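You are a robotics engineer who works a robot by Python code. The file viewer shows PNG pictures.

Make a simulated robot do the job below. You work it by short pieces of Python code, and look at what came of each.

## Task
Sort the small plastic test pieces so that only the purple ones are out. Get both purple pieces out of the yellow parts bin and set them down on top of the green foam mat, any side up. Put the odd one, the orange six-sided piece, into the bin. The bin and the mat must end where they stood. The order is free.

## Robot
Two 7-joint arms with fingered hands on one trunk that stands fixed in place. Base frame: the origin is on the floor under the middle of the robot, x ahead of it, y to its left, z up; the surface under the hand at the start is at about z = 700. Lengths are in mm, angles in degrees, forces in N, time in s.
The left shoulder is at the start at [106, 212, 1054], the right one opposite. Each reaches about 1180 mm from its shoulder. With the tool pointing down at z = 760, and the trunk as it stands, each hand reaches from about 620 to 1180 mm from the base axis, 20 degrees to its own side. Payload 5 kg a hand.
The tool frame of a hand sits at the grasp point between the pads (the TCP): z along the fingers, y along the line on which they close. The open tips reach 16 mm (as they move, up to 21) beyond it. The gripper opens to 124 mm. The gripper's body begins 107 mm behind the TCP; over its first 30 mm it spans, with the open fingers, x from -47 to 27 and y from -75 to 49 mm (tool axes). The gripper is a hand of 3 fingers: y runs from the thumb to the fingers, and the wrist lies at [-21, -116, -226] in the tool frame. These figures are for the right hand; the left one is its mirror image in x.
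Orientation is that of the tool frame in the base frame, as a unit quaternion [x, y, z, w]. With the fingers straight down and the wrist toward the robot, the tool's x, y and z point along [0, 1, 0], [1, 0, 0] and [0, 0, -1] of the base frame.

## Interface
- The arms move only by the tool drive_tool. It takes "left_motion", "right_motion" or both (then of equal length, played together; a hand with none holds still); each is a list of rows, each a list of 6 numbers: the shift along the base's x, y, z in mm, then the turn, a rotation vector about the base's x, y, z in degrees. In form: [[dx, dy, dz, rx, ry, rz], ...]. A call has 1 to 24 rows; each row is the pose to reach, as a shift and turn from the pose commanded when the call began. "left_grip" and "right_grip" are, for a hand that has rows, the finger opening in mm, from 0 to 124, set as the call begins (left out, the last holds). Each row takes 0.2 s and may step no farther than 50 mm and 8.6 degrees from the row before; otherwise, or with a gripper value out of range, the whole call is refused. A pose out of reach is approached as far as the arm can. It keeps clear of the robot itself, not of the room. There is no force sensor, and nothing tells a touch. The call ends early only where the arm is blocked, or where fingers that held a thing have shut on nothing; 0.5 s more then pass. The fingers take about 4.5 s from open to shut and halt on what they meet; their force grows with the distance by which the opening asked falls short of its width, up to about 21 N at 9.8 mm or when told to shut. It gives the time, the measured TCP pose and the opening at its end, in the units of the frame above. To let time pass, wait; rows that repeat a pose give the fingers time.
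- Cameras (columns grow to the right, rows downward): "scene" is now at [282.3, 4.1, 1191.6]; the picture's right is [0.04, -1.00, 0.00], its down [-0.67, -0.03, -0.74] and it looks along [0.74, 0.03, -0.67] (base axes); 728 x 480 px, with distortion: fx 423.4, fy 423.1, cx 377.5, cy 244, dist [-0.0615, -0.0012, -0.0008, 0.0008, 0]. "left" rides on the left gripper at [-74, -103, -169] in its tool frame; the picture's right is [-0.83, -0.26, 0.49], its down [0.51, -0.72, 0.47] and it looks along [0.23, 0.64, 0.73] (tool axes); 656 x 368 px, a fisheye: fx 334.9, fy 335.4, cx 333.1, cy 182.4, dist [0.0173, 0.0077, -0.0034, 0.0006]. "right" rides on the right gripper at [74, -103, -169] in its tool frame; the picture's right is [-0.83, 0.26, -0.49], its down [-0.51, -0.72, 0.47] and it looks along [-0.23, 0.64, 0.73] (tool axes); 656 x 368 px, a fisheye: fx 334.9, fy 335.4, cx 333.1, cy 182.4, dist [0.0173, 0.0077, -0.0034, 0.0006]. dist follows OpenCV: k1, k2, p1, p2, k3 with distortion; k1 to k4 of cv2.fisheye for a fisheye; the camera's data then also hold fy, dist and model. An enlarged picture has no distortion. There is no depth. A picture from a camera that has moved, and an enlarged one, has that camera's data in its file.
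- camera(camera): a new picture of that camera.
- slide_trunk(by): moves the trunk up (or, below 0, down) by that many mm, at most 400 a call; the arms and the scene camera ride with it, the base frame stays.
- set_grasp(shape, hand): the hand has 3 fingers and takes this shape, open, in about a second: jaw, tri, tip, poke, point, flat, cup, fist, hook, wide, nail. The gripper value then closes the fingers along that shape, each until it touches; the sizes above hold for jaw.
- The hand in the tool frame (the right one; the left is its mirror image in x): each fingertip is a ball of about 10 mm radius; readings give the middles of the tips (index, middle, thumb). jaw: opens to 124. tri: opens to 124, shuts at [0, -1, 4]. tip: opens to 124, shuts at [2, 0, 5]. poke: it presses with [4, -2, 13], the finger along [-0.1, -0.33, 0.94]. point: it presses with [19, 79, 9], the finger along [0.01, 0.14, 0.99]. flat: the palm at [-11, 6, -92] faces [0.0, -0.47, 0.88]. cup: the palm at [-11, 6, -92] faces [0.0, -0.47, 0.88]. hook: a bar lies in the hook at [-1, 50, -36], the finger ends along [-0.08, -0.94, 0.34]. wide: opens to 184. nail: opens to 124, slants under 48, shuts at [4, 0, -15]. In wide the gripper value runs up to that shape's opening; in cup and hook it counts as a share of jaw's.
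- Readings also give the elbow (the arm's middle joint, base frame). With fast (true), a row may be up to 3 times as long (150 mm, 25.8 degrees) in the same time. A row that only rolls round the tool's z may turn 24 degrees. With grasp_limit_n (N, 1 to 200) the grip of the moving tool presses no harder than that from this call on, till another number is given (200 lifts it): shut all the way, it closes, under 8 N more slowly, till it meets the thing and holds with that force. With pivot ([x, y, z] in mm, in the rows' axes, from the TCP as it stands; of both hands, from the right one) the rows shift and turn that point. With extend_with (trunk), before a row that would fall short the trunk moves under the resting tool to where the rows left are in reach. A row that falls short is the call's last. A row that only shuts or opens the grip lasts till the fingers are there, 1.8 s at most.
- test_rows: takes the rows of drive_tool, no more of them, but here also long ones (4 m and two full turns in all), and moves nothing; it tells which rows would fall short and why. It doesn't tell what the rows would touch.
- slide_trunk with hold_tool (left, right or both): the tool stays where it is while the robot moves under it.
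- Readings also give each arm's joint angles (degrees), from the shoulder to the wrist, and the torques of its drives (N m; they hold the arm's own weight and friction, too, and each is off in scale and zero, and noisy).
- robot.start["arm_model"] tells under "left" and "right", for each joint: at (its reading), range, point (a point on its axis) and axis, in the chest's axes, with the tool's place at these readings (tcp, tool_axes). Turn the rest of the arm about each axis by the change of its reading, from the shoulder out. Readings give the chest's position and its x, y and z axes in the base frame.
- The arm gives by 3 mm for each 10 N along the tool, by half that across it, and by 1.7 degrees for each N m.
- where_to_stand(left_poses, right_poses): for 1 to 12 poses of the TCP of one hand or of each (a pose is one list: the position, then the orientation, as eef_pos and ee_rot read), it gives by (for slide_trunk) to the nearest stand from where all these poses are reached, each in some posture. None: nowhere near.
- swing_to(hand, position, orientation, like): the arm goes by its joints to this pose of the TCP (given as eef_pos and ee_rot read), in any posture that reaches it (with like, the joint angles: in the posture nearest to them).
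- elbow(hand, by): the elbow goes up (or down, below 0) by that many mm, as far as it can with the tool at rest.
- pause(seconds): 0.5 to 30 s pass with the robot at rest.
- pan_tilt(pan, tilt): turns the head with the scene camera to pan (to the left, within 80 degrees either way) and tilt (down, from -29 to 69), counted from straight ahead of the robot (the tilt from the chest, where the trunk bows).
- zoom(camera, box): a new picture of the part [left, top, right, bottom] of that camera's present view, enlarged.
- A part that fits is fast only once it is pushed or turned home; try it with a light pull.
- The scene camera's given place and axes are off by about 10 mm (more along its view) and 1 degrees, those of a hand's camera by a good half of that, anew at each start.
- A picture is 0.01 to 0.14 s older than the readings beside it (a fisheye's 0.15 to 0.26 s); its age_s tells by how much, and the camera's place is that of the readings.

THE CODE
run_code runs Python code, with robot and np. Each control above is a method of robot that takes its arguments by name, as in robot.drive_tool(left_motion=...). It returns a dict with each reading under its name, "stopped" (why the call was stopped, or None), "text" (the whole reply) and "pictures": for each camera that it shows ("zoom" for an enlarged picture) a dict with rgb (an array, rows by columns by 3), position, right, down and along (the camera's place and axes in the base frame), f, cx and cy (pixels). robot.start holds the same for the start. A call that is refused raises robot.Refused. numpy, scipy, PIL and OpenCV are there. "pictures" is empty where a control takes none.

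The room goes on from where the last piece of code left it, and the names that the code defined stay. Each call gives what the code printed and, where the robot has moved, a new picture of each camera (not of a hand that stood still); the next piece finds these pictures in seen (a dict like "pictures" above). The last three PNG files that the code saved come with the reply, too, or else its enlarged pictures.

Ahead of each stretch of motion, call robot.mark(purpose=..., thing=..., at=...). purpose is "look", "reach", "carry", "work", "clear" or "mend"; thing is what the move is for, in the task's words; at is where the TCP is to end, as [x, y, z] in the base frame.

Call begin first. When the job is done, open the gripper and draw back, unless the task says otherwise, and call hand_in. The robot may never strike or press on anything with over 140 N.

Request:
begin()

```text
The code runs in /workdir/runs/start0.
clock: 0.0
left_eef_pos: [616.7, 374.7, 1081.7]
left_ee_rot: [0.708, 0.707, 0.0, 0.0]
left_finger_gap: 123.5
left_shape: jaw
left_fingertips: [[-8.7, 70.9, 4.6], [16.8, 70.8, 5.0], [-0.3, -72.5, 1.9]]
left_joint angles: [98.6, 61.1, -14.3, 123.0, 73.2, -113.8, 39.1]
left_joint torques: [26.83, 12.0, 10.05, -1.63, -0.68, 1.1, 0.16]
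left_elbow: [331.5, 627.4, 970.6]
right_eef_pos: [592.3, -101.3, 1036.6]
right_ee_rot: [0.708, 0.707, 0.0, 0.0]
right_finger_gap: 123.7
right_shape: jaw
right_fingertips: [[9.1, 71.3, 4.8], [-16.0, 71.4, 5.1], [0.5, -72.3, 1.9]]
right_joint angles: [122.8, 41.6, -51.5, 133.0, 71.5, -115.2, 76.7]
right_joint torques: [35.32, 0.44, 12.0, -2.56, -0.98, 0.02, 0.12]
right_elbow: [484.0, -509.3, 1043.4]
trunk travel left (down, up): [-243.0, 321.0]
chest position: [90.3, -0.4, 1065.6]
chest axes: [[0.7908, 0.0, -0.6121], [0.0, 1.0, 0.0], [0.6121, 0.0, 0.7908]]
head pan, tilt: [2.5, 41.9]
at 0 s; pictures: scene, right, left
```

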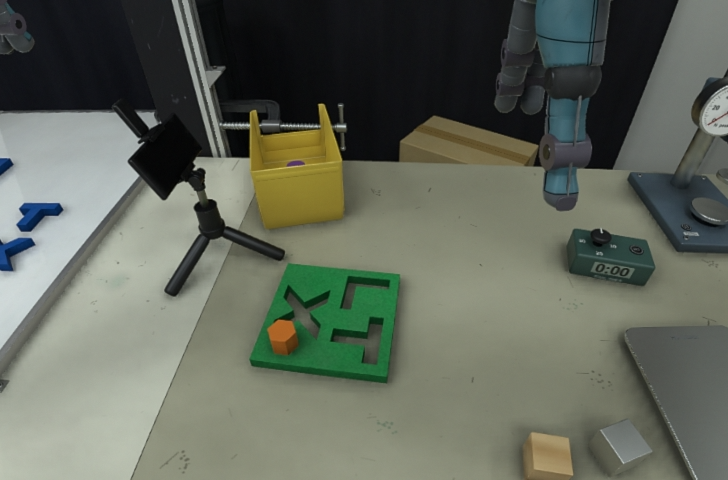

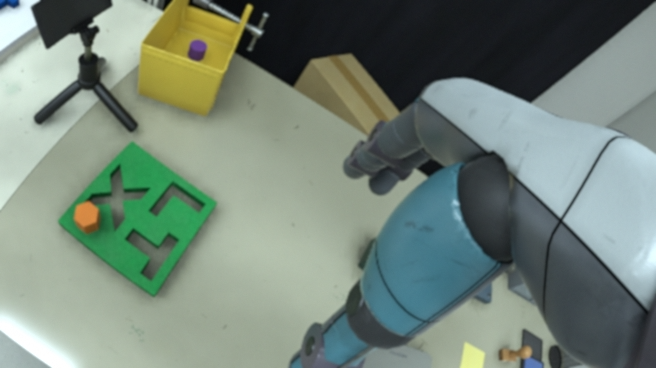

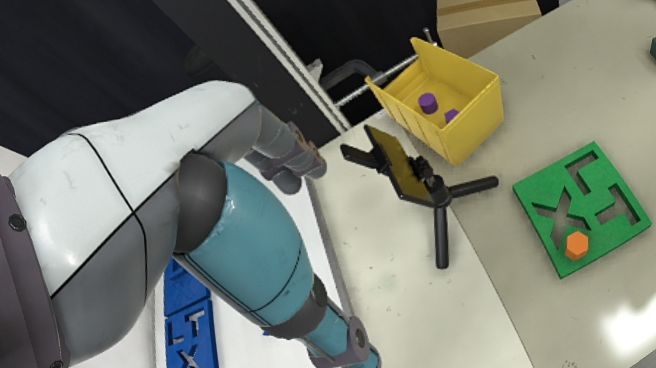

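```python
import pprint
S=robot.start
print(S.keys())
for k,v in S['pictures'].items():
    print(k,{a:b for a,b in v.items() if a!='rgb'})
pprint.pprint(S['arm_model'])
z1=robot.zoom(camera='scene',box=[220,80,380,240])
z2=robot.zoom(camera='left',box=[350,20,520,180])
z3=robot.zoom(camera='right',box=[120,0,280,130])
for z in (z1,z2,z3): print({a:(b if a!='rgb' else b.shape) for a,b in z['pictures']['zoom'].items()})
```

```text
dict_keys(['stopped', 'text', 'clock', 'left_eef_pos', 'left_ee_rot', 'left_finger_gap', 'left_shape', 'left_fingertips', 'left_joint angles', 'left_joint torques', 'left_elbow', 'right_eef_pos', 'right_ee_rot', 'right_finger_gap', 'right_shape', 'right_fingertips', 'right_joint angles', 'right_joint torques', 'right_elbow', 'trunk travel left (down, up)', 'chest position', 'chest axes', 'head pan, tilt', 'pictures', 'arm_model'])
scene {'position': array([ 282.3,    4.1, 1191.6]), 'right': array([ 0.0434, -0.9991,  0.    ]), 'down': array([-0.6666, -0.0289, -0.7448]), 'along': array([ 0.7441,  0.0323, -0.6673]), 'f': 423.4, 'cx': 377.5, 'cy': 244.0, 'fy': 423.1, 'dist': array([-0.0615, -0.0012, -0.0008,  0.0008,  0.    ]), 'model': 'radial', 'age_s': 0.014}
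right {'position': array([ 488. ,  -27. , 1205.5]), 'right': array([ 0.2619, -0.8296,  0.4932]), 'down': array([-0.721 , -0.5078, -0.4713]), 'along': array([ 0.6415, -0.2323, -0.7311]), 'f': 334.9, 'cx': 333.1, 'cy': 182.4, 'fy': 335.4, 'dist': array([ 0.0173,  0.0077, -0.0034,  0.0006]), 'model': 'fisheye', 'age_s': 0.229}
left {'position': array([ 512.9,  299.9, 1249.9]), 'right': array([-0.2623, -0.83  , -0.4922]), 'down': array([-0.7207,  0.5077, -0.472 ]), 'along': array([ 0.6417,  0.2309, -0.7314]), 'f': 334.9, 'cx': 333.1, 'cy': 182.4, 'fy': 335.4, 'dist': array([ 0.0173,  0.0077, -0.0034,  0.0006]), 'model': 'fisheye', 'age_s': 0.21}
{'left': {'at': [98.6, 61.06, -14.26, 122.99, 73.16, -113.84, 39.07],
          'axis': [[0.0, -1.0, 0.0],
                   [-0.1496, 0.0, 0.9888],
                   [-0.4784, -0.8751, -0.0724],
                   [0.8755, -0.469, -0.1168],
                   [0.2033, 0.5765, -0.7914],
                   [-0.1661, -0.7763, -0.6081],
                   [-0.9648, 0.0002, 0.2632]],
          'point': [[20.0, 127.9, 0.0],
                    [20.0, 211.7, 0.0],
                    [88.7, 337.3, 10.4],
                    [251.3, 626.1, 70.2],
                    [238.3, 568.7, 203.6],
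                    [177.3, 395.6, 441.2],
                    [230.4, 395.5, 426.8]],
          'range': [[-66.0, 170.0],
                    [-23.0, 147.0],
                    [-147.0, 147.0],
                    [2.0, 144.0],
                    [-164.0, 164.0],
                    [-115.0, 115.0],
                    [-172.0, 172.0]],
          'slides': [False, False, False, False, False, False, False],
          'tcp': [406.9, 374.2, 333.8],
          'tool_axes': [[0.0002, 1.0, 0.0],
                        [0.7908, -0.0002, 0.6121],
                        [0.6121, -0.0001, -0.7908]]},
 'right': {'at': [122.83, 41.65, -51.53, 133.02, 71.49, -115.16, 76.69],
           'axis': [[0.0, -1.0, 0.0],
                    [0.5422, 0.0, -0.8403],
                    [0.6279, -0.6646, 0.4051],
                    [-0.7719, -0.4649, 0.4337],
                    [-0.3554, 0.8811, 0.312],
                    [0.2549, -0.2298, 0.9393],
                    [0.9651, -0.0006, -0.262]],
           'point': [[20.0, -128.0, 0.0],
                     [20.0, -211.7, 0.0],
                     [110.1, -307.1, 58.1],
                     [324.0, -508.7, 222.7],
                     [292.7, -387.3, 297.1],
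                     [186.0, -122.7, 390.8],
                     [239.0, -122.7, 376.4]],
           'range': [[-66.0, 170.0],
                     [-23.0, 147.0],
                     [-147.0, 147.0],
                     [2.0, 144.0],
                     [-164.0, 164.0],
                     [-115.0, 115.0],
                     [-172.0, 172.0]],
           'slides': [False, False, False, False, False, False, False],
           'tcp': [415.7, -101.5, 283.6],
           'tool_axes': [[0.0005, 1.0, -0.0006],
                         [0.7901, 0.0, 0.613],
                         [0.613, -0.0007, -0.7901]]}}
{'position': array([ 282.3,    4.1, 1191.6]), 'right': array([ 0.0434, -0.9991,  0.    ]), 'down': array([-0.6666, -0.0289, -0.7448]), 'along': array([ 0.7441,  0.0323, -0.6673]), 'f': 1243.6, 'cx': 596.2, 'cy': 490.6, 'age_s': 0.014, 'rgb': (479, 728, 3)}
{'position': array([ 512.9,  299.9, 1249.9]), 'right': array([-0.2623, -0.83  , -0.4922]), 'down': array([-0.7207,  0.5077, -0.472 ]), 'along': array([ 0.6417,  0.2309, -0.7314]), 'f': 1047.3, 'cx': -53.0, 'cy': 639.2, 'age_s': 0.21, 'rgb': (656, 656, 3)}
{'position': array([ 488. ,  -27. , 1205.5]), 'right': array([ 0.2619, -0.8296,  0.4932]), 'down': array([-0.721 , -0.5078, -0.4713]), 'along': array([ 0.6415, -0.2323, -0.7311]), 'f': 990.8, 'cx': 815.2, 'cy': 755.0, 'age_s': 0.229, 'rgb': (656, 656, 3)}
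at 0 s; pictures: 002_zoom.png, 003_zoom.png, 004_zoom.png
```

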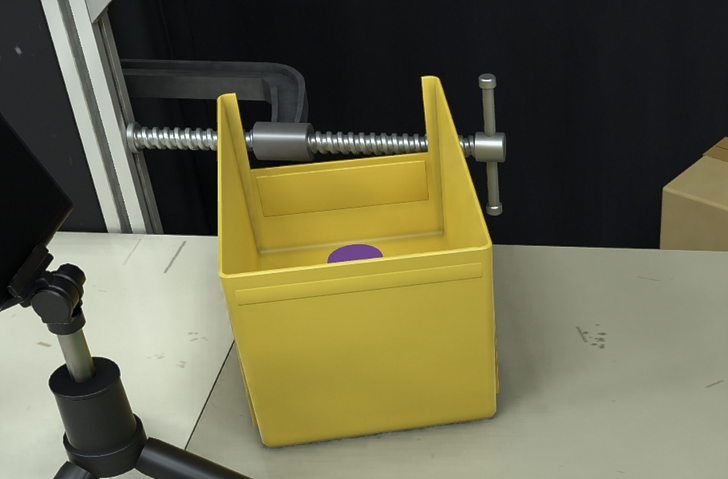

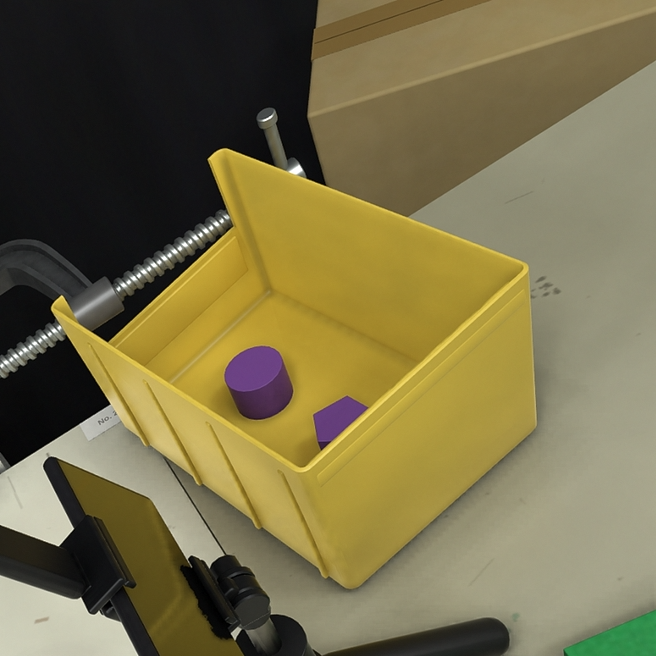

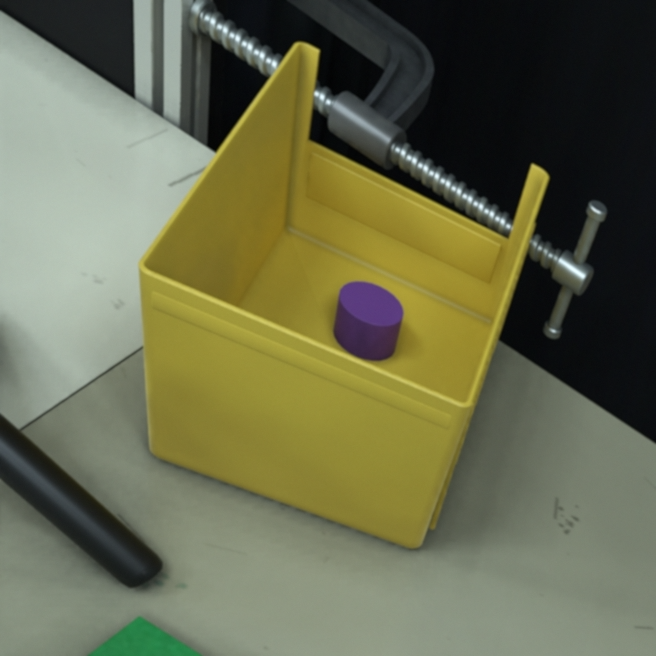

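```python
B1,B2,B3=[z['pictures']['zoom'] for z in (z1,z2,z3)]
M1=robot.zoom(camera='scene',box=[235,250,415,390])['pictures']['zoom']
M2=robot.zoom(camera='left',box=[500,130,656,286])['pictures']['zoom']
M3=robot.zoom(camera='right',box=[50,130,220,300])['pictures']['zoom']
```

```text
at 0 s; pictures: 005_zoom.png, 006_zoom.png, 007_zoom.png
```

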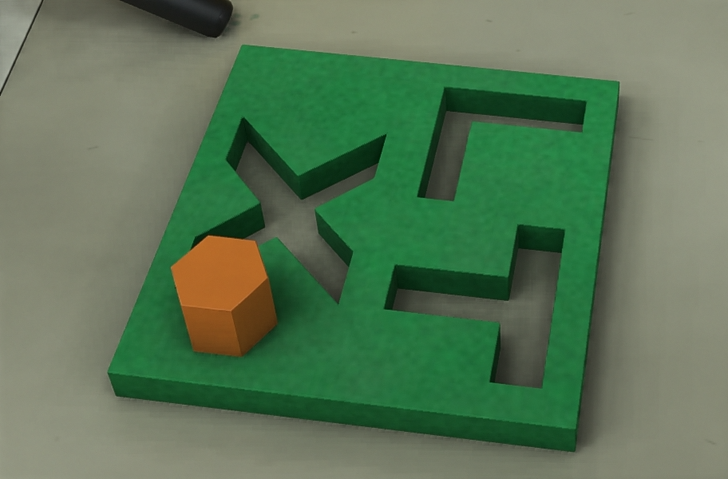

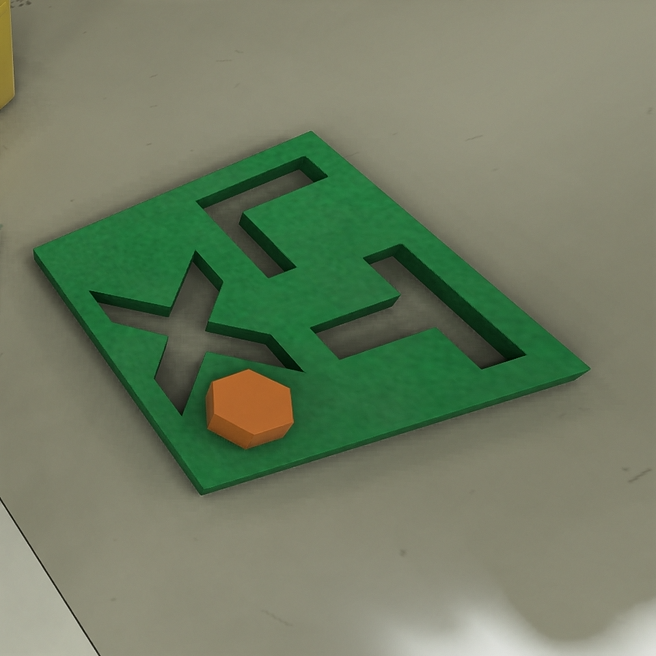

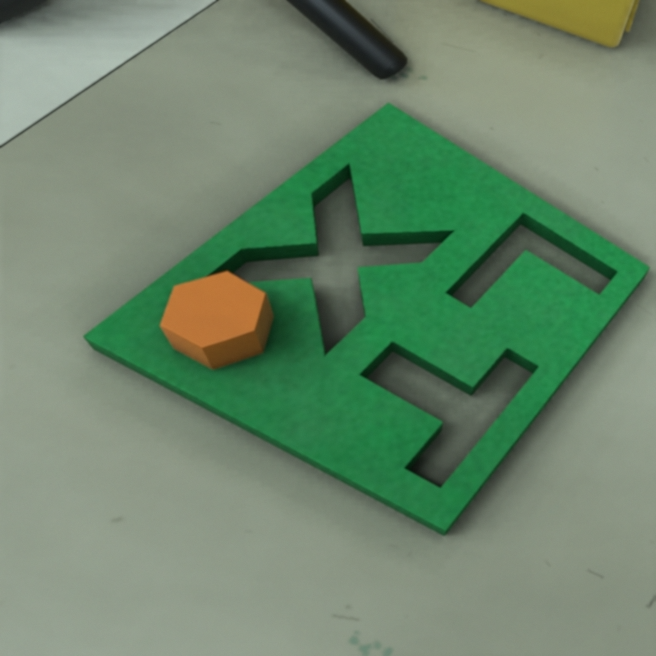

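```python
import cv2
from scipy.spatial.transform import Rotation as R
from scipy.optimize import least_squares
from PIL import Image, ImageDraw
np.set_printoptions(precision=1,suppress=True,linewidth=150)
def norm_pt(c,uv):
    K=np.array([[c['f'],0,c['cx']],[0,c.get('fy',c['f']),c['cy']],[0,0,1]])
    p=np.array([[uv]],float)
    if c.get('model')=='fisheye': return cv2.fisheye.undistortPoints(p,K,np.array(c['dist']))[0,0]
    if c.get('model')=='radial': return cv2.undistortPoints(p,K,np.array(c['dist']))[0,0]
    return np.array([(uv[0]-c['cx'])/c['f'],(uv[1]-c['cy'])/c['f']])
def axes(c): return np.array([c['right'],c['down'],c['along']]).T
def ray(c,uv):
    n=norm_pt(c,uv); d=axes(c)@np.array([n[0],n[1],1]); return np.array(c['position'],float),d/np.linalg.norm(d)
def onz(c,uv,z):
    o,d=ray(c,uv); return o+d*(z-o[2])/d[2]
def tri(obs):
    A=np.zeros((3,3));b=np.zeros(3);rs=[ray(c,uv) for c,uv in obs]
    for o,d in rs:
        P=np.eye(3)-np.outer(d,d);A+=P;b+=P@o
    x=np.linalg.solve(A,b)
    return x,np.array([np.linalg.norm(np.cross(x-o,d)) for o,d in rs])
def proj(c,X):
    X=np.atleast_2d(np.array(X,float)); q=(X-c['position'])@axes(c)
    K=np.array([[c['f'],0,c['cx']],[0,c.get('fy',c['f']),c['cy']],[0,0,1]])
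    if c.get('model')=='fisheye': return cv2.fisheye.projectPoints(q[None],np.zeros(3),np.zeros(3),K,np.array(c['dist']))[0][0]
    if c.get('model')=='radial': return cv2.projectPoints(q,np.zeros(3),np.zeros(3),K,np.array(c['dist']))[0][:,0]
    return q[:,:2]/q[:,2:]*c['f']+[c['cx'],c['cy']]
pts={
'matA':[(0,M1,(242,44)),(1,M2,(33,251)),(2,M3,(389,103))],
'matB':[(0,M1,(619,82)),(1,M2,(311,130)),(2,M3,(649,267))],
'matC':[(0,M1,(576,430)),(1,M2,(591,368)),(2,M3,(446,530))],
'matD':[(0,M1,(108,372)),(1,M2,(201,490)),(2,M3,(84,337))],
'L1':[(0,M1,(445,87)),(1,M2,(196,202)),(2,M3,(524,213))],
'L2':[(0,M1,(586,100)),(1,M2,(306,155)),(2,M3,(617,272))],
'T1':[(0,M1,(395,265)),(1,M2,(310,328)),(2,M3,(392,342))],
'T2':[(0,M1,(542,387)),(1,M2,(526,355)),(2,M3,(441,487))],
'X1':[(0,M1,(243,117)),(1,M2,(89,291)),(2,M3,(350,164))],
'X2':[(0,M1,(339,303)),(1,M2,(304,372)),(2,M3,(325,355))],
'hex':[(0,M1,(220,273)),(1,M2,(251,401)),(2,M3,(214,309))],
'binNL':[(0,B1,(221,276)),(1,B2,(303,472)),(2,B3,(141,266))],
'binNR':[(0,B1,(491,247)),(1,B2,(527,266)),(2,B3,(471,406))],
'binFL':[(0,B1,(219,97)),(1,B2,(53,306)),(2,B3,(297,43))],
'binFR':[(0,B1,(439,78)),(1,B2,(224,149)),(2,B3,(548,173))],
'botNL':[(0,B1,(264,446)),(1,B2,(351,589)),(2,B3,(151,455))],
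'botNR':[(0,B1,(495,416)),(1,B2,(536,427)),(2,B3,(421,548))],
'cyl':[(1,B2,(254,368)),(2,B3,(371,303))],
}
for k,v in pts.items(): print(k,*tri([(c,uv) for i,c,uv in v]))
def corr(c,p):
    d=dict(c); Rm=axes(c)@R.from_rotvec(np.radians(p[3:])).as_matrix()
    d['position']=c['position']+axes(c)@p[:3]; d['right'],d['down'],d['along']=Rm.T; return d
names=list(pts)
def res(x):
    cp=x[:18].reshape(3,6); X=x[18:].reshape(-1,3); r=[]
    for k,P in zip(names,X):
        for i,c,uv in pts[k]: r+=list((proj(corr(c,cp[i]),P)[0]-uv)/(1.0 if k[0] in 'mLTX' else 2.5))
    r+=list(cp[0]/[6,6,10,.6,.6,.6])+list(cp[1]/[3.5,3.5,5,.35,.35,.35])+list(cp[2]/[3.5,3.5,5,.35,.35,.35])
    return np.array(r)
x0=np.r_[np.zeros(18),np.concatenate([tri([(c,uv) for i,c,uv in pts[k]])[0] for k in names])]
so=least_squares(res,x0); CP=so.x[:18].reshape(3,6); print(np.round(CP,2),so.cost)
W=dict(zip(names,so.x[18:].reshape(-1,3)))
for k in names: print(k,W[k])
```

```text
matA [762.2 169.6 715.7] [1.1 0.5 1.5]
matB [749.4 -10.3 711.8] [1.8 1.  2.6]
matC [570.1   4.2 707.2] [1.2 1.  0.8]
matD [585.  185.9 710.4] [1.1 2.1 1.1]
L1 [741.   70.4 713. ] [1.3 0.9 2.1]
L2 [735.3   4.7 713.3] [1.4 0.9 2.2]
T1 [640.1  81.2 711.2] [1.2 1.  0.8]
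T2 [586.6  18.1 708.4] [0.7 0.4 0.8]
X1 [717.2 159.8 714.5] [1.5 1.2 1.1]
X2 [619.9 101.5 712. ] [1.2 1.1 1. ]
hex [610.3 143.1 742.8] [1.4 1.9 1.1]
binNL [853.6 233.  830.1] [2.  0.6 2.4]
binNR [897.4  91.7 825.7] [2.4 1.7 3.9]
binFL [1064.8  291.   836.3] [3.2 1.1 2.8]
binFR [1108.9  151.8  832.9] [4.2 2.3 5.8]
botNL [860.  232.3 704.9] [2.  1.8 0.9]
botNR [901.5  95.8 700.3] [2.1 2.5 4.5]
cyl [1016.1  203.5  747.3] [1.4 1.4]
[[-2.8 -0.4  4.6  0.3  0.3 -0.4]
 [-0.5  0.2 -4.8 -0.  -0.1 -0.4]
 [ 0.3  0.5  4.2 -0.3 -0.1  0.4]] 13.487977892870731
matA [762.3 167.2 718. ]
matB [747.2 -11.  717.9]
matC [569.3   3.7 715.7]
matD [585.  183.1 714.9]
L1 [739.7  68.7 717.7]
L2 [733.3   3.9 719.4]
T1 [639.2  79.4 717. ]
T2 [585.7  17.3 716.5]
X1 [716.9 157.5 717.3]
X2 [619.2  99.5 717.6]
hex [609.9 140.8 747. ]
binNL [856.8 231.7 828.2]
binNR [898.3  90.  826.2]
binFL [1074.4  291.9  831.2]
binFR [1115.9  151.   829.9]
botNL [861.9 230.4 704.1]
botNR [901.6  93.9 701.9]
cyl [1024.3  202.3  739.8]
at 0 s; pictures: none, as the robot has not moved
```

```python
P2=robot.zoom(camera='left',box=[408,78,472,142])['pictures']['zoom']
H1=robot.zoom(camera='scene',box=[244,298,324,378])['pictures']['zoom']
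H2=robot.zoom(camera='left',box=[545,213,609,277])['pictures']['zoom']
```

```text
at 0 s; pictures: 008_zoom.png, 009_zoom.png, 010_zoom.png
```

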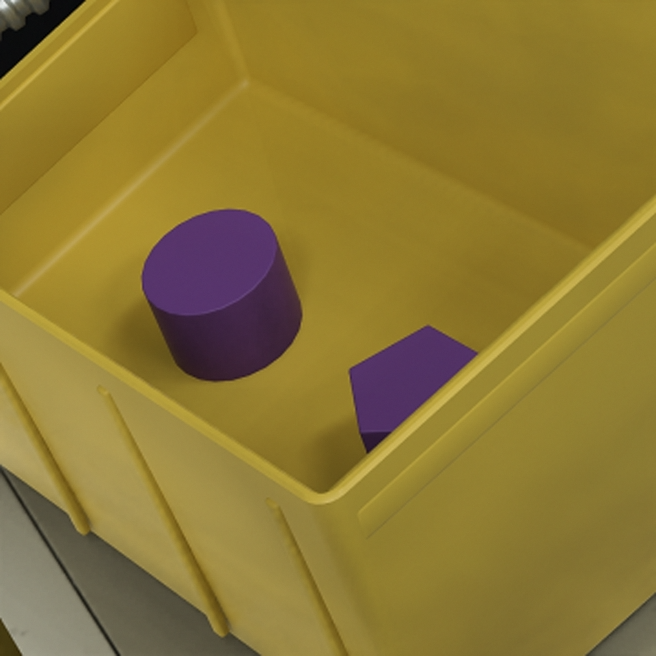

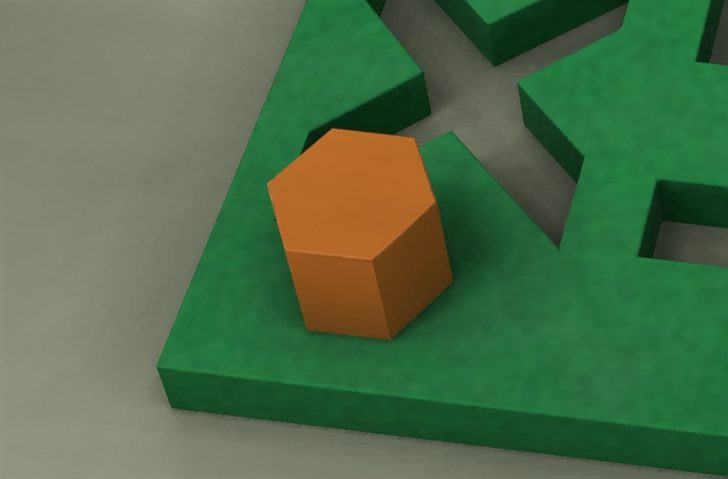

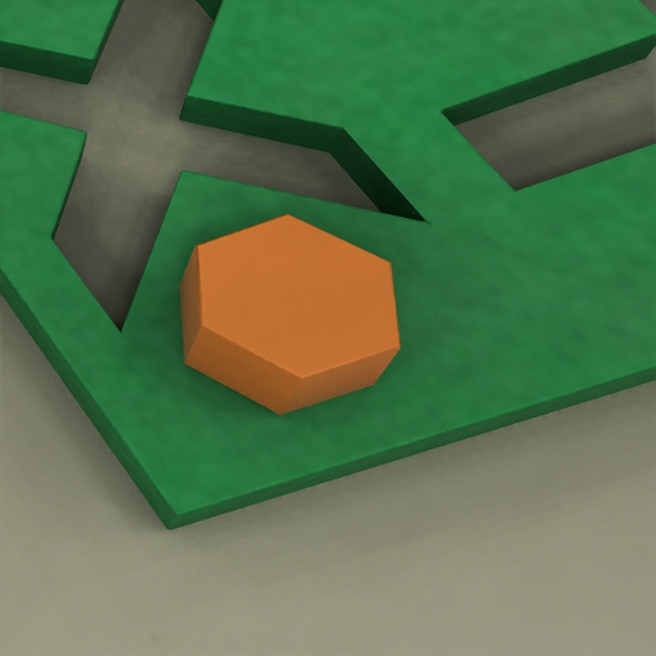

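```python
T1=robot.zoom(camera='scene',box=[80,85,320,305])['pictures']['zoom']
T2=robot.zoom(camera='left',box=[330,105,510,285])['pictures']['zoom']
T3=robot.zoom(camera='right',box=[10,0,160,150])['pictures']['zoom']
```

```text
at 0 s; pictures: 011_zoom.png, 012_zoom.png, 013_zoom.png
```

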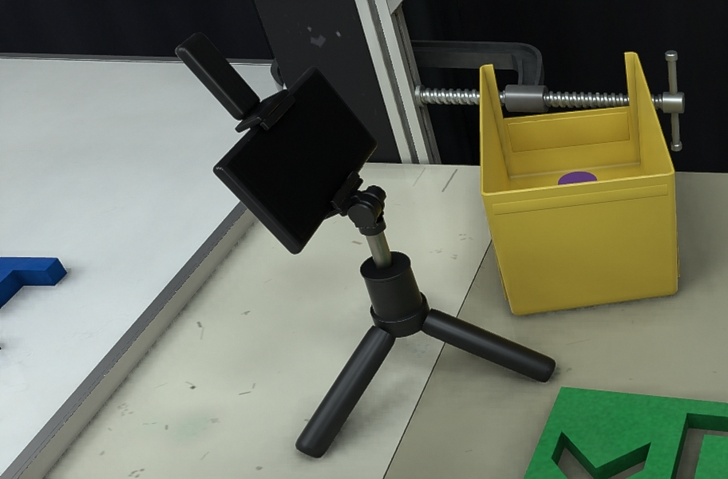

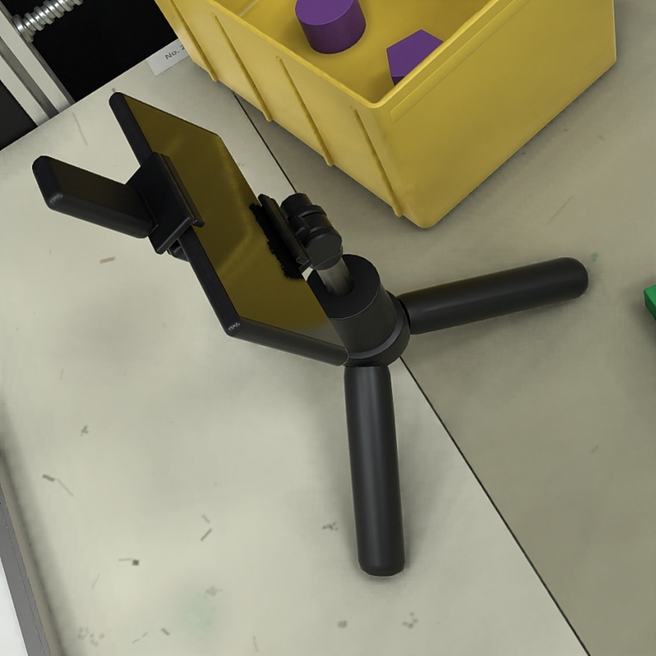

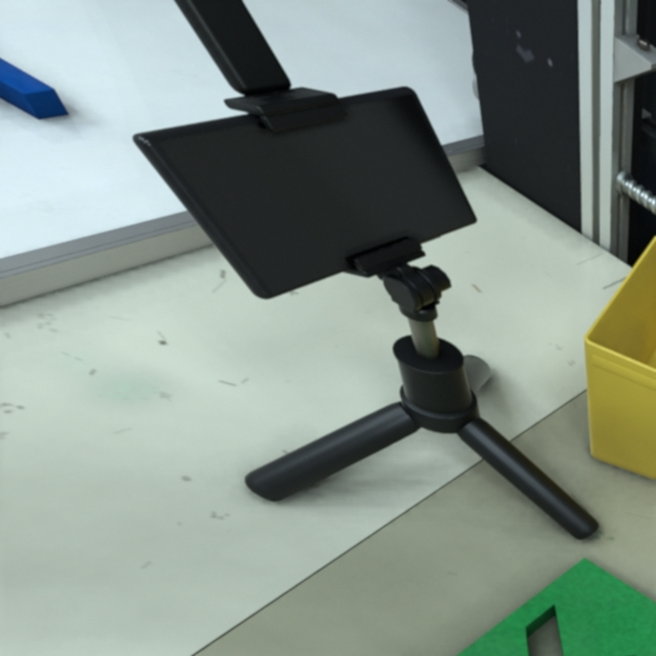

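```python
G1=robot.zoom(camera='scene',box=[440,0,680,230])['pictures']['zoom']
H3=robot.zoom(camera='right',box=[55,185,119,249])['pictures']['zoom']
P3=robot.zoom(camera='right',box=[165,18,229,82])['pictures']['zoom']
```

```text
at 0 s; pictures: 014_zoom.png, 015_zoom.png, 016_zoom.png
```

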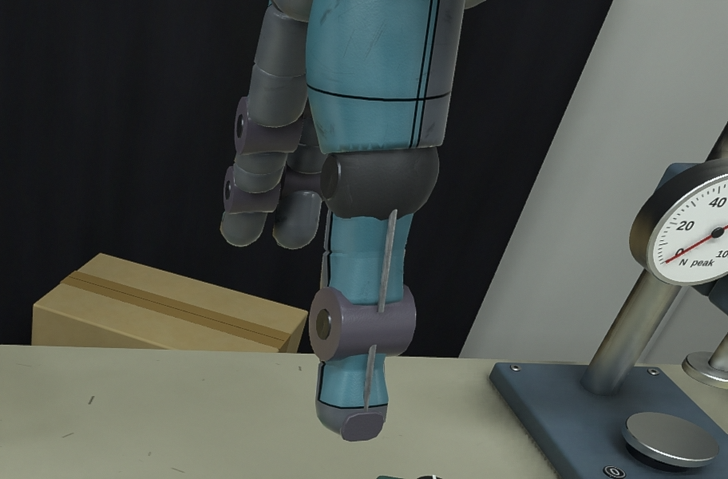

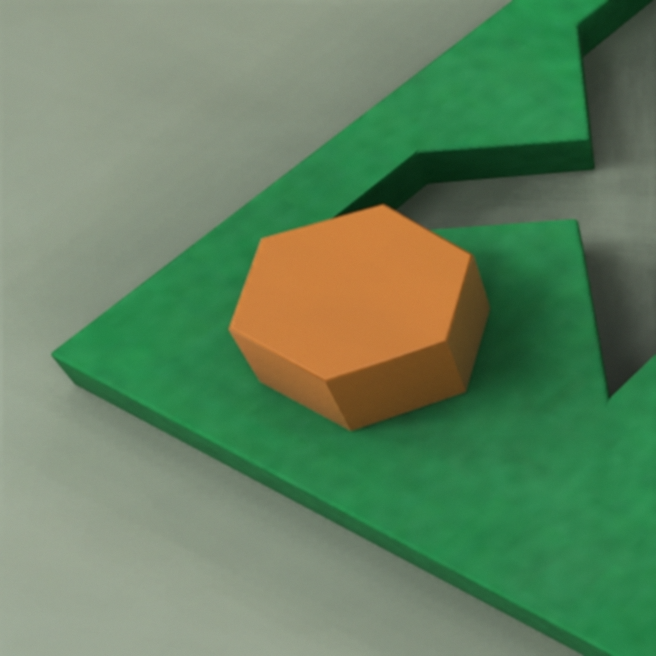

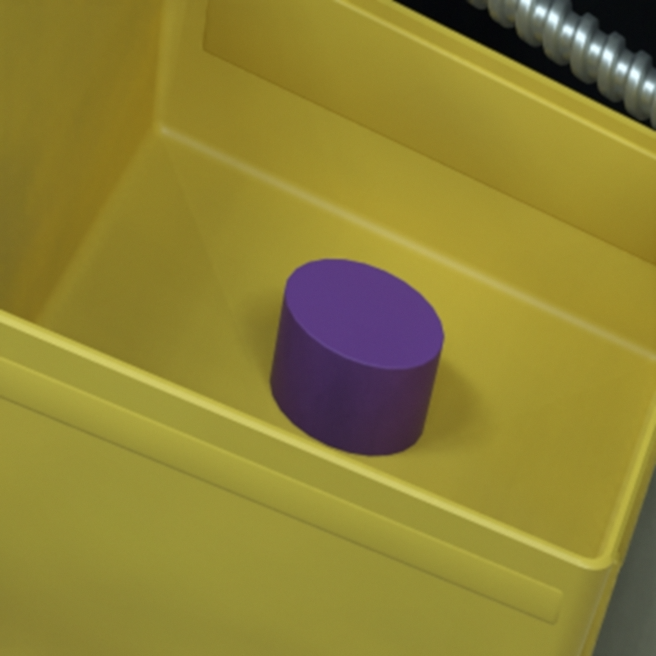

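```python
pts.update({
'h0':[(0,H1,(332,128)),(1,H2,(198,245)),(2,H3,(384,204))],
'h1':[(0,H1,(414,138)),(1,H2,(288,214)),(2,H3,(471,256))],
'h2':[(0,H1,(436,202)),(1,H2,(391,263)),(2,H3,(446,341))],
'h3':[(0,H1,(373,260)),(1,H2,(400,346)),(2,H3,(327,380))],
'h4':[(0,H1,(286,250)),(1,H2,(303,377)),(2,H3,(229,328))],
'h5':[(0,H1,(267,184)),(1,H2,(202,325)),(2,H3,(261,239))],
'cyl':[(1,P2,(210,262)),(2,P3,(364,313))],
})
del pts['hex']
names=list(pts)
grp={'mat':[k for k in names if k[0] in 'mLTX'],'hex':[k for k in names if k[0]=='h'],'rim':[k for k in names if k.startswith('bin')],'bot':['botNL','botNR']}
def res(x):
    cp=x[:18].reshape(3,6); X=x[18:].reshape(-1,3); r=[]; D=dict(zip(names,X))
    for k,P in zip(names,X):
        for i,c,uv in pts[k]: r+=list((proj(corr(c,cp[i]),P)[0]-uv)/(1.0 if k[0] in 'mLTX' else 2.5))
    for g,ks in grp.items():
        z=np.array([D[k][2] for k in ks]); r+=list((z-z.mean())/(0.2 if g in('mat','hex') else 1))
    r+=list(cp[0]/[6,6,10,.6,.6,.6])+list(cp[1]/[3.5,3.5,5,.35,.35,.35])+list(cp[2]/[3.5,3.5,5,.35,.35,.35])
    return np.array(r)
x0=np.r_[np.zeros(18),np.concatenate([tri([(c,uv) for i,c,uv in pts[k]])[0] for k in names])]
so=least_squares(res,x0); CP=so.x[:18].reshape(3,6); print(np.round(CP,2).tolist(),so.cost)
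W=dict(zip(names,so.x[18:].reshape(-1,3)))
for k in names: print(k,W[k])
hexc=np.mean([W['h%d'%i] for i in range(6)],0); print('hexc',hexc)
for i in range(6):
    d=W['h%d'%i]-hexc; print(np.hypot(*d[:2]),np.degrees(np.arctan2(d[1],d[0])))
zc=W['cyl'][2]
cP2=corr(P2,CP[1])
print('cyl rim',[onz(cP2,uv,zc) for uv in [(142,280),(230,209),(277,243),(190,315)]])
pv=[onz(cP2,uv,zc) for uv in [(360,432),(349,370),(428,325),(478,352),(390,432)]]
print('pent',pv)
def t3(o): return tri([(corr(c,CP[i]),uv) for i,c,uv in o])
print('phone near top',t3([(0,T1,(215,168)),(1,T2,(230,333)),(2,T3,(136,137))]))
print('phone far top',t3([(0,T1,(314,68)),(1,T2,(118,94)),(2,T3,(411,88))]))
print('phone near bot',t3([(0,T1,(296,253)),(2,T3,(263,297))]))
print('phone far bot',t3([(0,T1,(378,146)),(1,T2,(218,135)),(2,T3,(476,221))]))
print('stick top',t3([(0,T1,(190,42)),(1,T2,(45,182))]))
print('head',t3([(0,T1,(368,205)),(1,T2,(315,230)),(2,T3,(420,287))]))
print('leg r',t3([(0,T1,(550,372)),(1,T2,(582,277)),(2,T3,(590,530))]))
print('leg n',t3([(0,T1,(309,450)),(1,T2,(382,568)),(2,T3,(258,487))]))
print('clamp handle top',t3([(0,B1,(487,79)),(1,B2,(266,116)),(2,B3,(596,209))]))
print('floor FL',t3([(0,B1,(260,251)),(2,B3,(289,229))]))
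print('floor FR',t3([(0,B1,(443,232)),(1,B2,(271,291))]))
print('lip L',t3([(0,B1,(252,170)),(2,B3,(311,141))]))
print('mat bottom',t3([(0,H1,(172,408)),(2,H3,(76,385))]))
print('hex bottom',t3([(0,H1,(389,339)),(1,H2,(375,384)),(2,H3,(353,430))]))
```

```text
[[-1.48, -1.66, 5.23, -0.12, 0.19, -0.19], [-0.62, 0.59, -5.12, -0.25, -0.08, -0.36], [0.0, 0.52, 4.5, -0.57, -0.13, 0.38]] 21.6434961166584
matA [762.2 167.5 713.9]
matB [746.7 -11.4 713.9]
matC [567.7   3.7 713.8]
matD [583.5 183.1 713.8]
L1 [739.2  68.6 713.9]
L2 [733.6   3.3 714. ]
T1 [638.2  79.4 713.9]
T2 [584.4  17.2 713.9]
X1 [716.3 157.7 713.9]
X2 [618.4  99.6 714. ]
binNL [858.6 232.5 823.2]
binNR [898.9  89.9 822.6]
binFL [1081.   294.1  823.3]
binFR [1121.1  151.2  823. ]
botNL [863.7 231.6 697.6]
botNR [902.   93.9 697.2]
cyl [1028.2  203.3  732.5]
h0 [626.  148.7 745.3]
h1 [624.2 130.1 745.3]
h2 [607.2 122.  745.3]
h3 [591.8 132.6 745.3]
h4 [593.3 151.6 745.3]
h5 [610.4 159.7 745.3]
hexc [608.8 140.8 745.3]
18.92581220833542 24.81680634584775
18.72282800185455 -34.89821818741029
18.87108486397101 -95.01349562310872
18.83237513869305 -154.27117640703787
18.881543251871538 145.05771814153394
18.992063031370737 85.29381184519364
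cyl rim [array([1036.7,  220.8,  732.5]), array([1042.2,  190.2,  732.5]), array([1020.8,  186.3,  732.5]), array([1014.8,  216.2,  732.5])]
pent [array([946.3, 200.4, 732.5]), array([966.7, 192.8, 732.5]), array([965.9, 170.5, 732.5]), array([949.1, 165.6, 732.5]), array([941.1, 194.6, 732.5])]
phone near top (array([723.4, 333.7, 922. ]), array([0.4, 0.7, 0.3]))
phone far top (array([857.3, 330.1, 923.3]), array([1. , 0.4, 0.9]))
phone near bot (array([725.5, 307.4, 861.3]), array([0.1, 0.1]))
phone far bot (array([859. , 303.1, 863.3]), array([1.3, 1.1, 0.9]))
stick top (array([792.1, 364.9, 967.3]), array([0.3, 0.3]))
head (array([792.7, 287.8, 853.6]), array([0.7, 0.8, 1. ]))
leg r (array([790.4, 183.7, 703.5]), array([1.1, 1.2, 2.3]))
leg n (array([700.1, 342.6, 702.4]), array([1. , 0.3, 0.9]))
clamp handle top (array([1130.1,  117.9,  818.2]), array([0.5, 0.6, 0.6]))
floor FL (array([1077.7,  286.1,  704.8]), array([0.3, 0.3]))
floor FR (array([1114.9,  155.7,  703.2]), array([0., 0.]))
lip L (array([1090.5,  285.1,  764. ]), array([0.3, 0.3]))
mat bottom (array([582.8, 182.6, 698.2]), array([0.2, 0.2]))
hex bottom (array([591.6, 132.7, 716. ]), array([0.5, 0.2, 0.3]))
at 0 s; pictures: none, as the robot has not moved
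```

```python
def rectify(c,z,x0,x1,y0,y1,s=3):
    xs=np.arange(x1,x0,-1/s); ys=np.arange(y1,y0,-1/s)
    X,Y=np.meshgrid(xs,ys,indexing='ij'); P=np.c_[X.ravel(),Y.ravel(),np.full(X.size,z)]
    uv=proj(c,P).reshape(X.shape+(2,)).astype(np.float32)
    return cv2.remap(np.ascontiguousarray(c['rgb']),uv[...,0],uv[...,1],cv2.INTER_LINEAR),X,Y
ms=[];ims=[]
for i,c in enumerate((M1,M2,M3)):
    im,X,Y=rectify(corr(c,CP[i]),713.9,555,775,-25,195); f=im.astype(float)
    ms.append((f[...,1]>f[...,0]*1.6)&(f[...,1]>75)); ims.append(im)
m=(ms[0].astype(int)+ms[1]+ms[2])>=2
f=ims[2].astype(float); m|=(np.hypot(X-606,Y-141)<25)
from scipy import ndimage as ni
m=ni.binary_closing(m,iterations=2)
dt=ni.distance_transform_edt(m)/3
mx=(dt==ni.maximum_filter(dt,45))&(dt>15)
im=Image.fromarray(ims[1]); d=ImageDraw.Draw(im)
for a,b in zip(*np.nonzero(mx)):
    print(X[a,b].round(1),Y[a,b].round(1),dt[a,b].round(1)); d.ellipse([b-57,a-57,b+57,a+57],outline='white')
im.save('mat.png')
R0=R.from_matrix(np.array([[0,1,0],[1,0,0],[0,0,-1]]).T)
def ori(yaw,tilt=0,roll=0):
    # tilt>0: the hand's body leans forward (away from the robot)
    return R.from_euler('z',yaw,degrees=True)*R.from_euler('y',tilt,degrees=True)*R.from_euler('x',roll,degrees=True)*R0
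cmd={'p':np.array(S['right_eef_pos'],float),'r':R.from_quat(S['right_ee_rot'])}
def row(p,r): return list(map(float,np.r_[np.array(p)-cmd['p'],(r*cmd['r'].inv()).as_rotvec(degrees=True)]))
seq=[((1028,205,880),ori(16)),((1028,205,728),ori(16)),((1028,205,880),ori(16)),((690,30,860),ori(0)),((690,30,740),ori(0)),((609,144,800),ori(-5)),((609,144,740),ori(-5)),((700,144,880),ori(5)),((1035,205,880),ori(16)),((1035,205,728),ori(16)),((951,185,790),ori(34,8)),((951,185,728),ori(34,8)),((951,185,880),ori(34,8)),((609,141,800),ori(20,8)),((609,141,740),ori(20,8))]
print(robot.test_rows(right_motion=[row(*s) for s in seq])['text'])
print(robot.where_to_stand(right_poses=[list(map(float,np.r_[p,r.as_quat()])) for p,r in seq[:12]])['text'])
```

```text
726.3 123.3 32.2
688.7 23.0 27.8
688.7 22.7 27.8
657.7 83.7 19.6
655.7 51.0 19.7
603.3 141.0 26.1
596.7 93.0 23.6
593.3 67.3 22.4
593.0 64.0 22.4
every row is in reach
right fingertips at the last pose, as now bent (base frame): [[672.0, 173.0, 726.0], [681.0, 150.0, 725.0], [542.0, 116.0, 748.0]]
by: None
at 0 s; pictures: scene, mat.png
```

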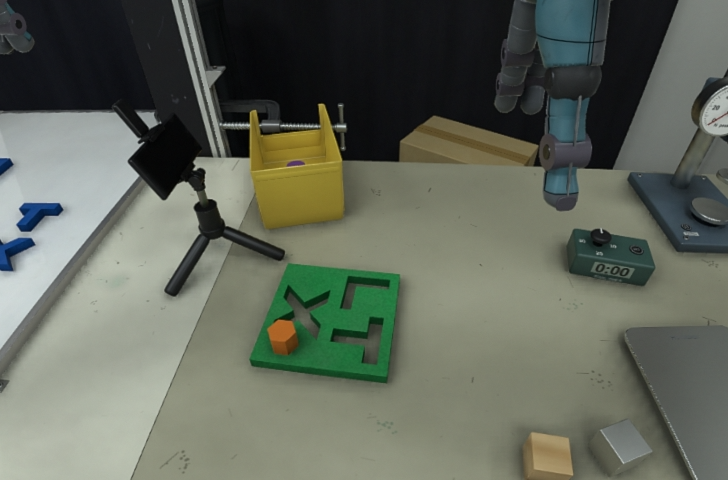

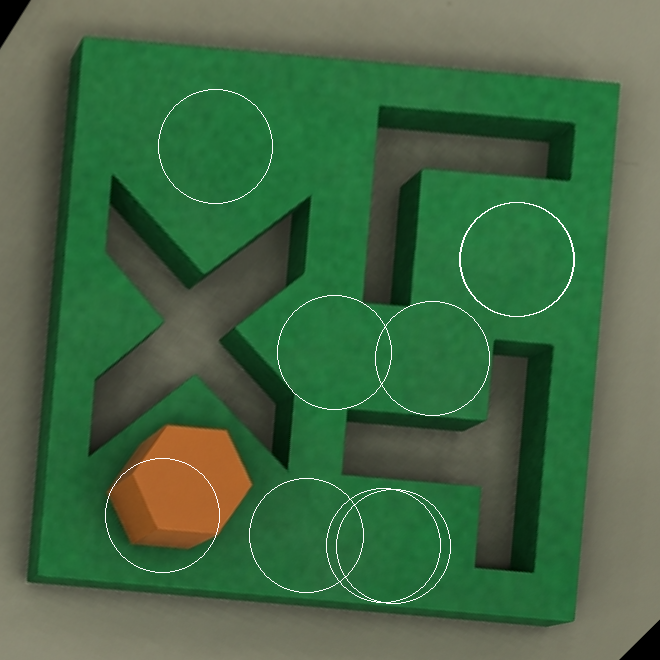

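```python
for p,r in seq:
    print(p,robot.where_to_stand(right_poses=[list(map(float,np.r_[p,r.as_quat()]))])['text'].replace('\n',' | '))
AM=S['arm_model']['right']
def fk(q,chest_p=S['chest position'],chest_a=S['chest axes']):
    P=np.array(AM['point'],float);A=np.array(AM['axis'],float);t=np.array(AM['tcp'],float);T=np.array(AM['tool_axes'],float)
    for i in range(7):
        r=R.from_rotvec(A[i]/np.linalg.norm(A[i])*np.radians(q[i]-AM['at'][i])); o=P[i].copy()
        P[i+1:]=r.apply(P[i+1:]-o)+o if i<6 else P[i+1:]
        if i<6: A[i+1:]=r.apply(A[i+1:])
        t=r.apply(t-o)+o;T=r.apply(T)
    C=np.array(chest_a);cp=np.array(chest_p)
    return t@C+cp,R.from_matrix((T@C).T),P@C+cp
def ik(p,r,q0):
    lo,hi=np.array(AM['range']).T
    def f(q):
        t,T,_=fk(q); return np.r_[t-p,5*(T*r.inv()).as_rotvec(degrees=True),0.02*(q-q0)]
    s=least_squares(f,np.clip(q0,lo+.1,hi-.1),bounds=(lo,hi)); return s.x,np.linalg.norm(s.fun[:6])
q=np.array(AM['at'])
for p,r in seq:
    q,e=ik(np.array(p,float),r,q); P=fk(q)[2]; print(p,q,round(e,1),'elbow',P[3],'reach',np.linalg.norm(P[5]-P[1]).round())
```

```text
(1028, 205, 880) by: None
(1028, 205, 728) by: -200.0
(1028, 205, 880) by: None
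(690, 30, 860) by: 0.0
(690, 30, 740) by: 0.0
(609, 144, 800) by: 0.0
(609, 144, 740) by: 0.0
(700, 144, 880) by: 0.0
(1035, 205, 880) by: None
(1035, 205, 728) by: -200.0
(951, 185, 790) by: -200.0
(951, 185, 728) by: -200.0
(951, 185, 880) by: -100.0
(609, 141, 800) by: 0.0
(609, 141, 740) by: 0.0
(1028, 205, 880) [124.7  -7.5 -69.5  36.9  54.5 -66.7  28.3] 0.0 elbow [ 576.1 -116.  1041.1] reach 896.0
(1028, 205, 728) [115.5  -8.  -73.1  34.7  50.4 -57.2  30. ] 0.0 elbow [ 566.7 -111.1  964.4] reach 900.0
(1028, 205, 880) [124.7  -7.6 -69.5  36.8  54.4 -66.7  28.3] 0.0 elbow [ 576.  -115.9 1041.1] reach 896.0
(690, 30, 860) [ 111.4   28.1  -68.   120.7   45.9 -104.6   77.2] 0.0 elbow [ 529.7 -408.5  942.9] reach 519.0
(690, 30, 740) [103.4  30.  -75.1 119.7  35.5 -96.7  78.9] 0.0 elbow [ 503.4 -421.1  883.9] reach 525.0
(609, 144, 800) [ 107.5   13.1  -75.7  120.7   38.2 -115.    93.3] 0.0 elbow [ 553.9 -286.9  897.9] reach 518.0
(609, 144, 740) [ 104.1   14.4  -80.3  119.7   33.2 -110.8   94.2] 0.0 elbow [ 541.2 -297.   869.8] reach 525.0
(700, 144, 880) [ 114.5   15.1  -69.6  110.8   45.2 -104.3   75.5] 0.0 elbow [ 567.1 -304.7  957.9] reach 582.0
(1035, 205, 880) [124.2  -9.4 -65.5  33.3  51.5 -66.6  25.6] 0.0 elbow [ 572.9 -101.9 1039.2] reach 902.0
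(1035, 205, 728) [115.  -10.  -68.8  30.8  47.8 -56.9  26.9] 0.0 elbow [563.  -96.  963.7] reach 906.0
(951, 185, 790) [115.5   0.3 -66.9  53.   58.9 -72.1  14.5] 0.0 elbow [ 576.8 -182.   965.3] reach 856.0
(951, 185, 728) [111.8   0.1 -68.3  51.7  57.3 -68.   14. ] 0.0 elbow [ 570.  -179.9  935. ] reach 860.0
(951, 185, 880) [121.2  -0.3 -64.6  52.3  61.6 -77.3  14. ] 0.0 elbow [ 583.  -176.8 1013.9] reach 858.0
(609, 141, 800) [ 103.3   16.7  -67.7  119.2   46.6 -103.4   65.5] 0.0 elbow [ 537.5 -317.7  871.9] reach 529.0
(609, 141, 740) [ 99.4  18.1 -71.6 118.4  41.6 -98.9  65.2] 0.0 elbow [ 521.2 -328.7  842.8] reach 534.0
at 0 s; pictures: scene
```

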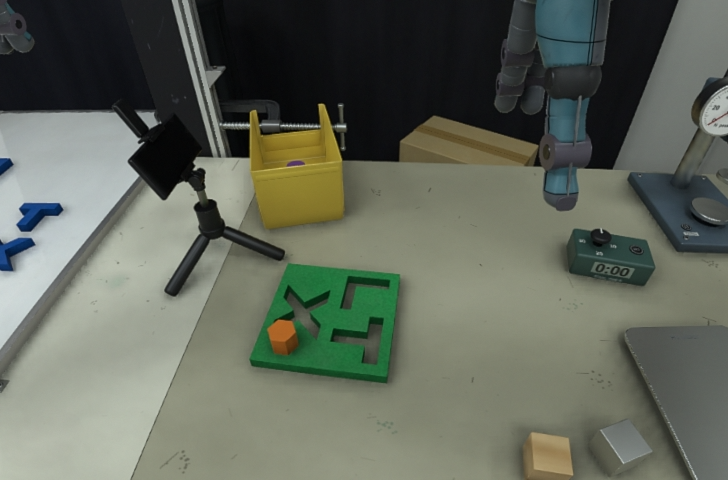

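```python
from scipy.spatial.transform import Slerp
def plan(wps,r_end=None,blend=60,vmax=44,acc=14,dec=10,rot_span=(0,1)):
    P=[cmd['p']]+[np.array(w,float) for w in wps]
    if np.isscalar(blend): blend=[blend]*len(P)
    C=[P[0]]
    for i in range(1,len(P)-1):
        a,b,c=P[i-1],P[i],P[i+1]; la,lc=np.linalg.norm(a-b),np.linalg.norm(c-b)
        bl=blend[i-1]; bl=(bl,bl) if np.isscalar(bl) else bl
        da=min(bl[0],la*(1 if i==1 else .5)); dc=min(bl[1],lc*(1 if i==len(P)-2 else .5))
        s,e=b+(a-b)/la*da,b+(c-b)/lc*dc
        for t in np.linspace(0,1,25): C.append((1-t)**2*s+2*t*(1-t)*b+t*t*e)
    C.append(P[-1]); C=np.array(C); L=np.r_[0,np.cumsum(np.linalg.norm(np.diff(C,axis=0),axis=1))]
    r_end=r_end or cmd['r']; sl=Slerp([0,1],R.concatenate([cmd['r'],r_end]))
    for n in range(1,60):
        v=np.array([min(vmax,acc*(k+1),dec*(n-k-.4)) for k in range(n)])
        if v.sum()<L[-1]: continue
        s=np.cumsum(v)/v.sum()
        u=np.clip((s-rot_span[0])/(rot_span[1]-rot_span[0]),0,1); u=u*u*(3-2*u)
        if np.degrees((r_end*cmd['r'].inv()).magnitude())*np.diff(np.r_[0,u]).max()<8: break
    ps=np.array([np.interp(s*L[-1],L,C[:,j]) for j in range(3)]).T
    return [(p,sl(x)) for p,x in zip(ps,u)]
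def show(o):
    rr=R.from_quat(o['right_ee_rot'])
    print('t',o['clock'],'stopped',o['stopped'],'pos',o['right_eef_pos'],'cmd',cmd['p'],'roterr',(rr*cmd['r'].inv()).as_rotvec(degrees=True),'gap',o['right_finger_gap'])
    print(' tips',o['right_fingertips'],'q',o['right_joint angles'],'elbow',o['right_elbow'],'chest',o.get('chest position'))
def go(path,grip=None,**kw):
    global last
    assert len(path)<=24,len(path)
    a=dict(right_motion=[row(p,r) for p,r in path],**kw)
    if grip is not None: a['right_grip']=grip
    last=robot.drive_tool(**a)
    cmd['p'],cmd['r']=np.array(path[-1][0],float),path[-1][1]
    show(last)
    if last['stopped'] or np.linalg.norm(cmd['p']-last['right_eef_pos'])>5:
        print(last['text']); raise RuntimeError('fell short')
    return last
rc=ori(16)
tgt=np.array([1028.2,203.3,868])+rc.apply([3,0,0])
path=plan([tgt+[-110,-70,35],tgt],rc,blend=100)
print(len(path),robot.test_rows(right_motion=[row(*s) for s in path])['text'])
robot.mark(purpose='reach',thing='purple cylinder in the yellow parts bin',at=[float(tgt[0]),float(tgt[1]),728.0])
go(path,grip=64)
```

```text
16 every row is in reach
right fingertips at the last pose, as now bent (base frame): [[1093.0, 234.0, 864.0], [1101.0, 211.0, 863.0], [958.0, 186.0, 866.0]]
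t 3.6 stopped None pos [1026.8, 206.7, 867.2] cmd [1027.4  206.2  868. ] roterr [0.2 0.1 0.1] gap 64.2
 tips [[7.5, 42.0, 5.2], [-15.1, 42.1, 5.0], [-0.3, -42.9, 4.2]] q [127.7, -6.3, -81.6, 37.5, 65.3, -62.5, 31.2] elbow [577.7, -124.4, 1057.0] chest [90.9, 0.4, 1065.0]
at 4 s; pictures: scene, right
```

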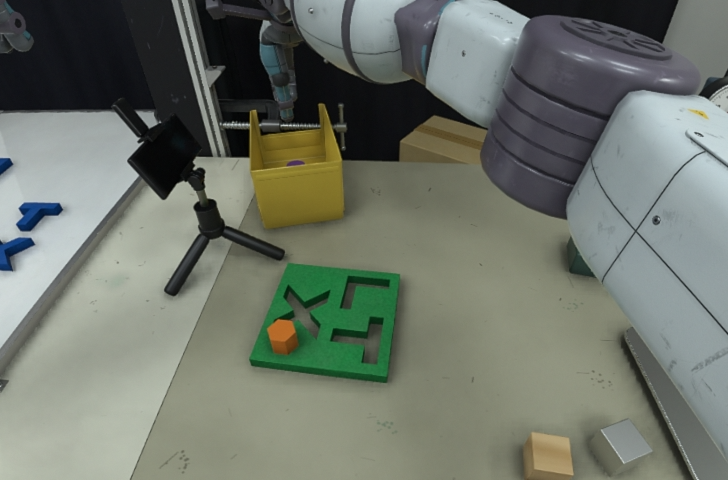

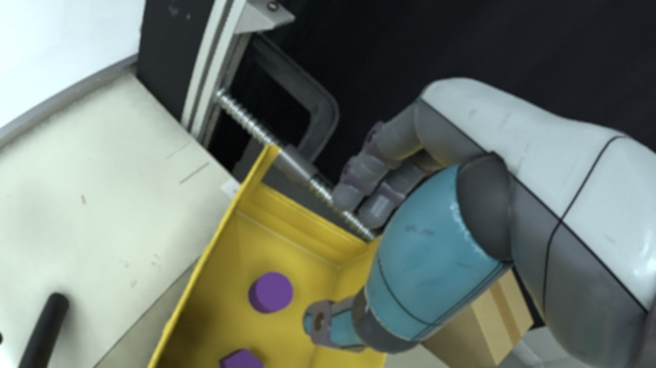

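```python
hov1=last
Q3=robot.zoom(camera='right',box=[180,138,410,368])['pictures']['zoom']
Q2=robot.zoom(camera='left',box=[300,0,500,170])['pictures']['zoom']
Q1=robot.zoom(camera='scene',box=[190,0,400,190])['pictures']['zoom']
print(Q3['position'])
print(proj(corr(Q3,CP[2]),[W['cyl'],W['binFL'],*pv[:3]]))
def tips(o): return np.array(o['right_eef_pos'])+R.from_quat(o['right_ee_rot']).apply(o['right_fingertips'])
for i,c in enumerate((Q1,Q2,Q3)): print(proj(corr(c,CP[i]),tips(last)).tolist())
```

```text
[ 905.7  250.9 1036.4]
[[302.  397.7]
 [291.8  29.7]
 [149.8 616.3]
 [212.7 570.2]
 [262.1 617.2]]
[[332.1659647730893, 248.23046102831108], [361.1120474302018, 245.4490582170165], [350.6368957128731, 292.0223876328269]]
[[263.68145304712823, 272.17685184434674], [288.1098351303925, 248.5964614809203], [354.95198067537075, 300.60157062097306]]
[[481.8750930588325, 147.04692980340954], [545.8526828836447, 184.33450610545884], [425.4232808207446, 451.10483578411424]]
at 4 s; pictures: 039_zoom.png, 040_zoom.png, 041_zoom.png
```

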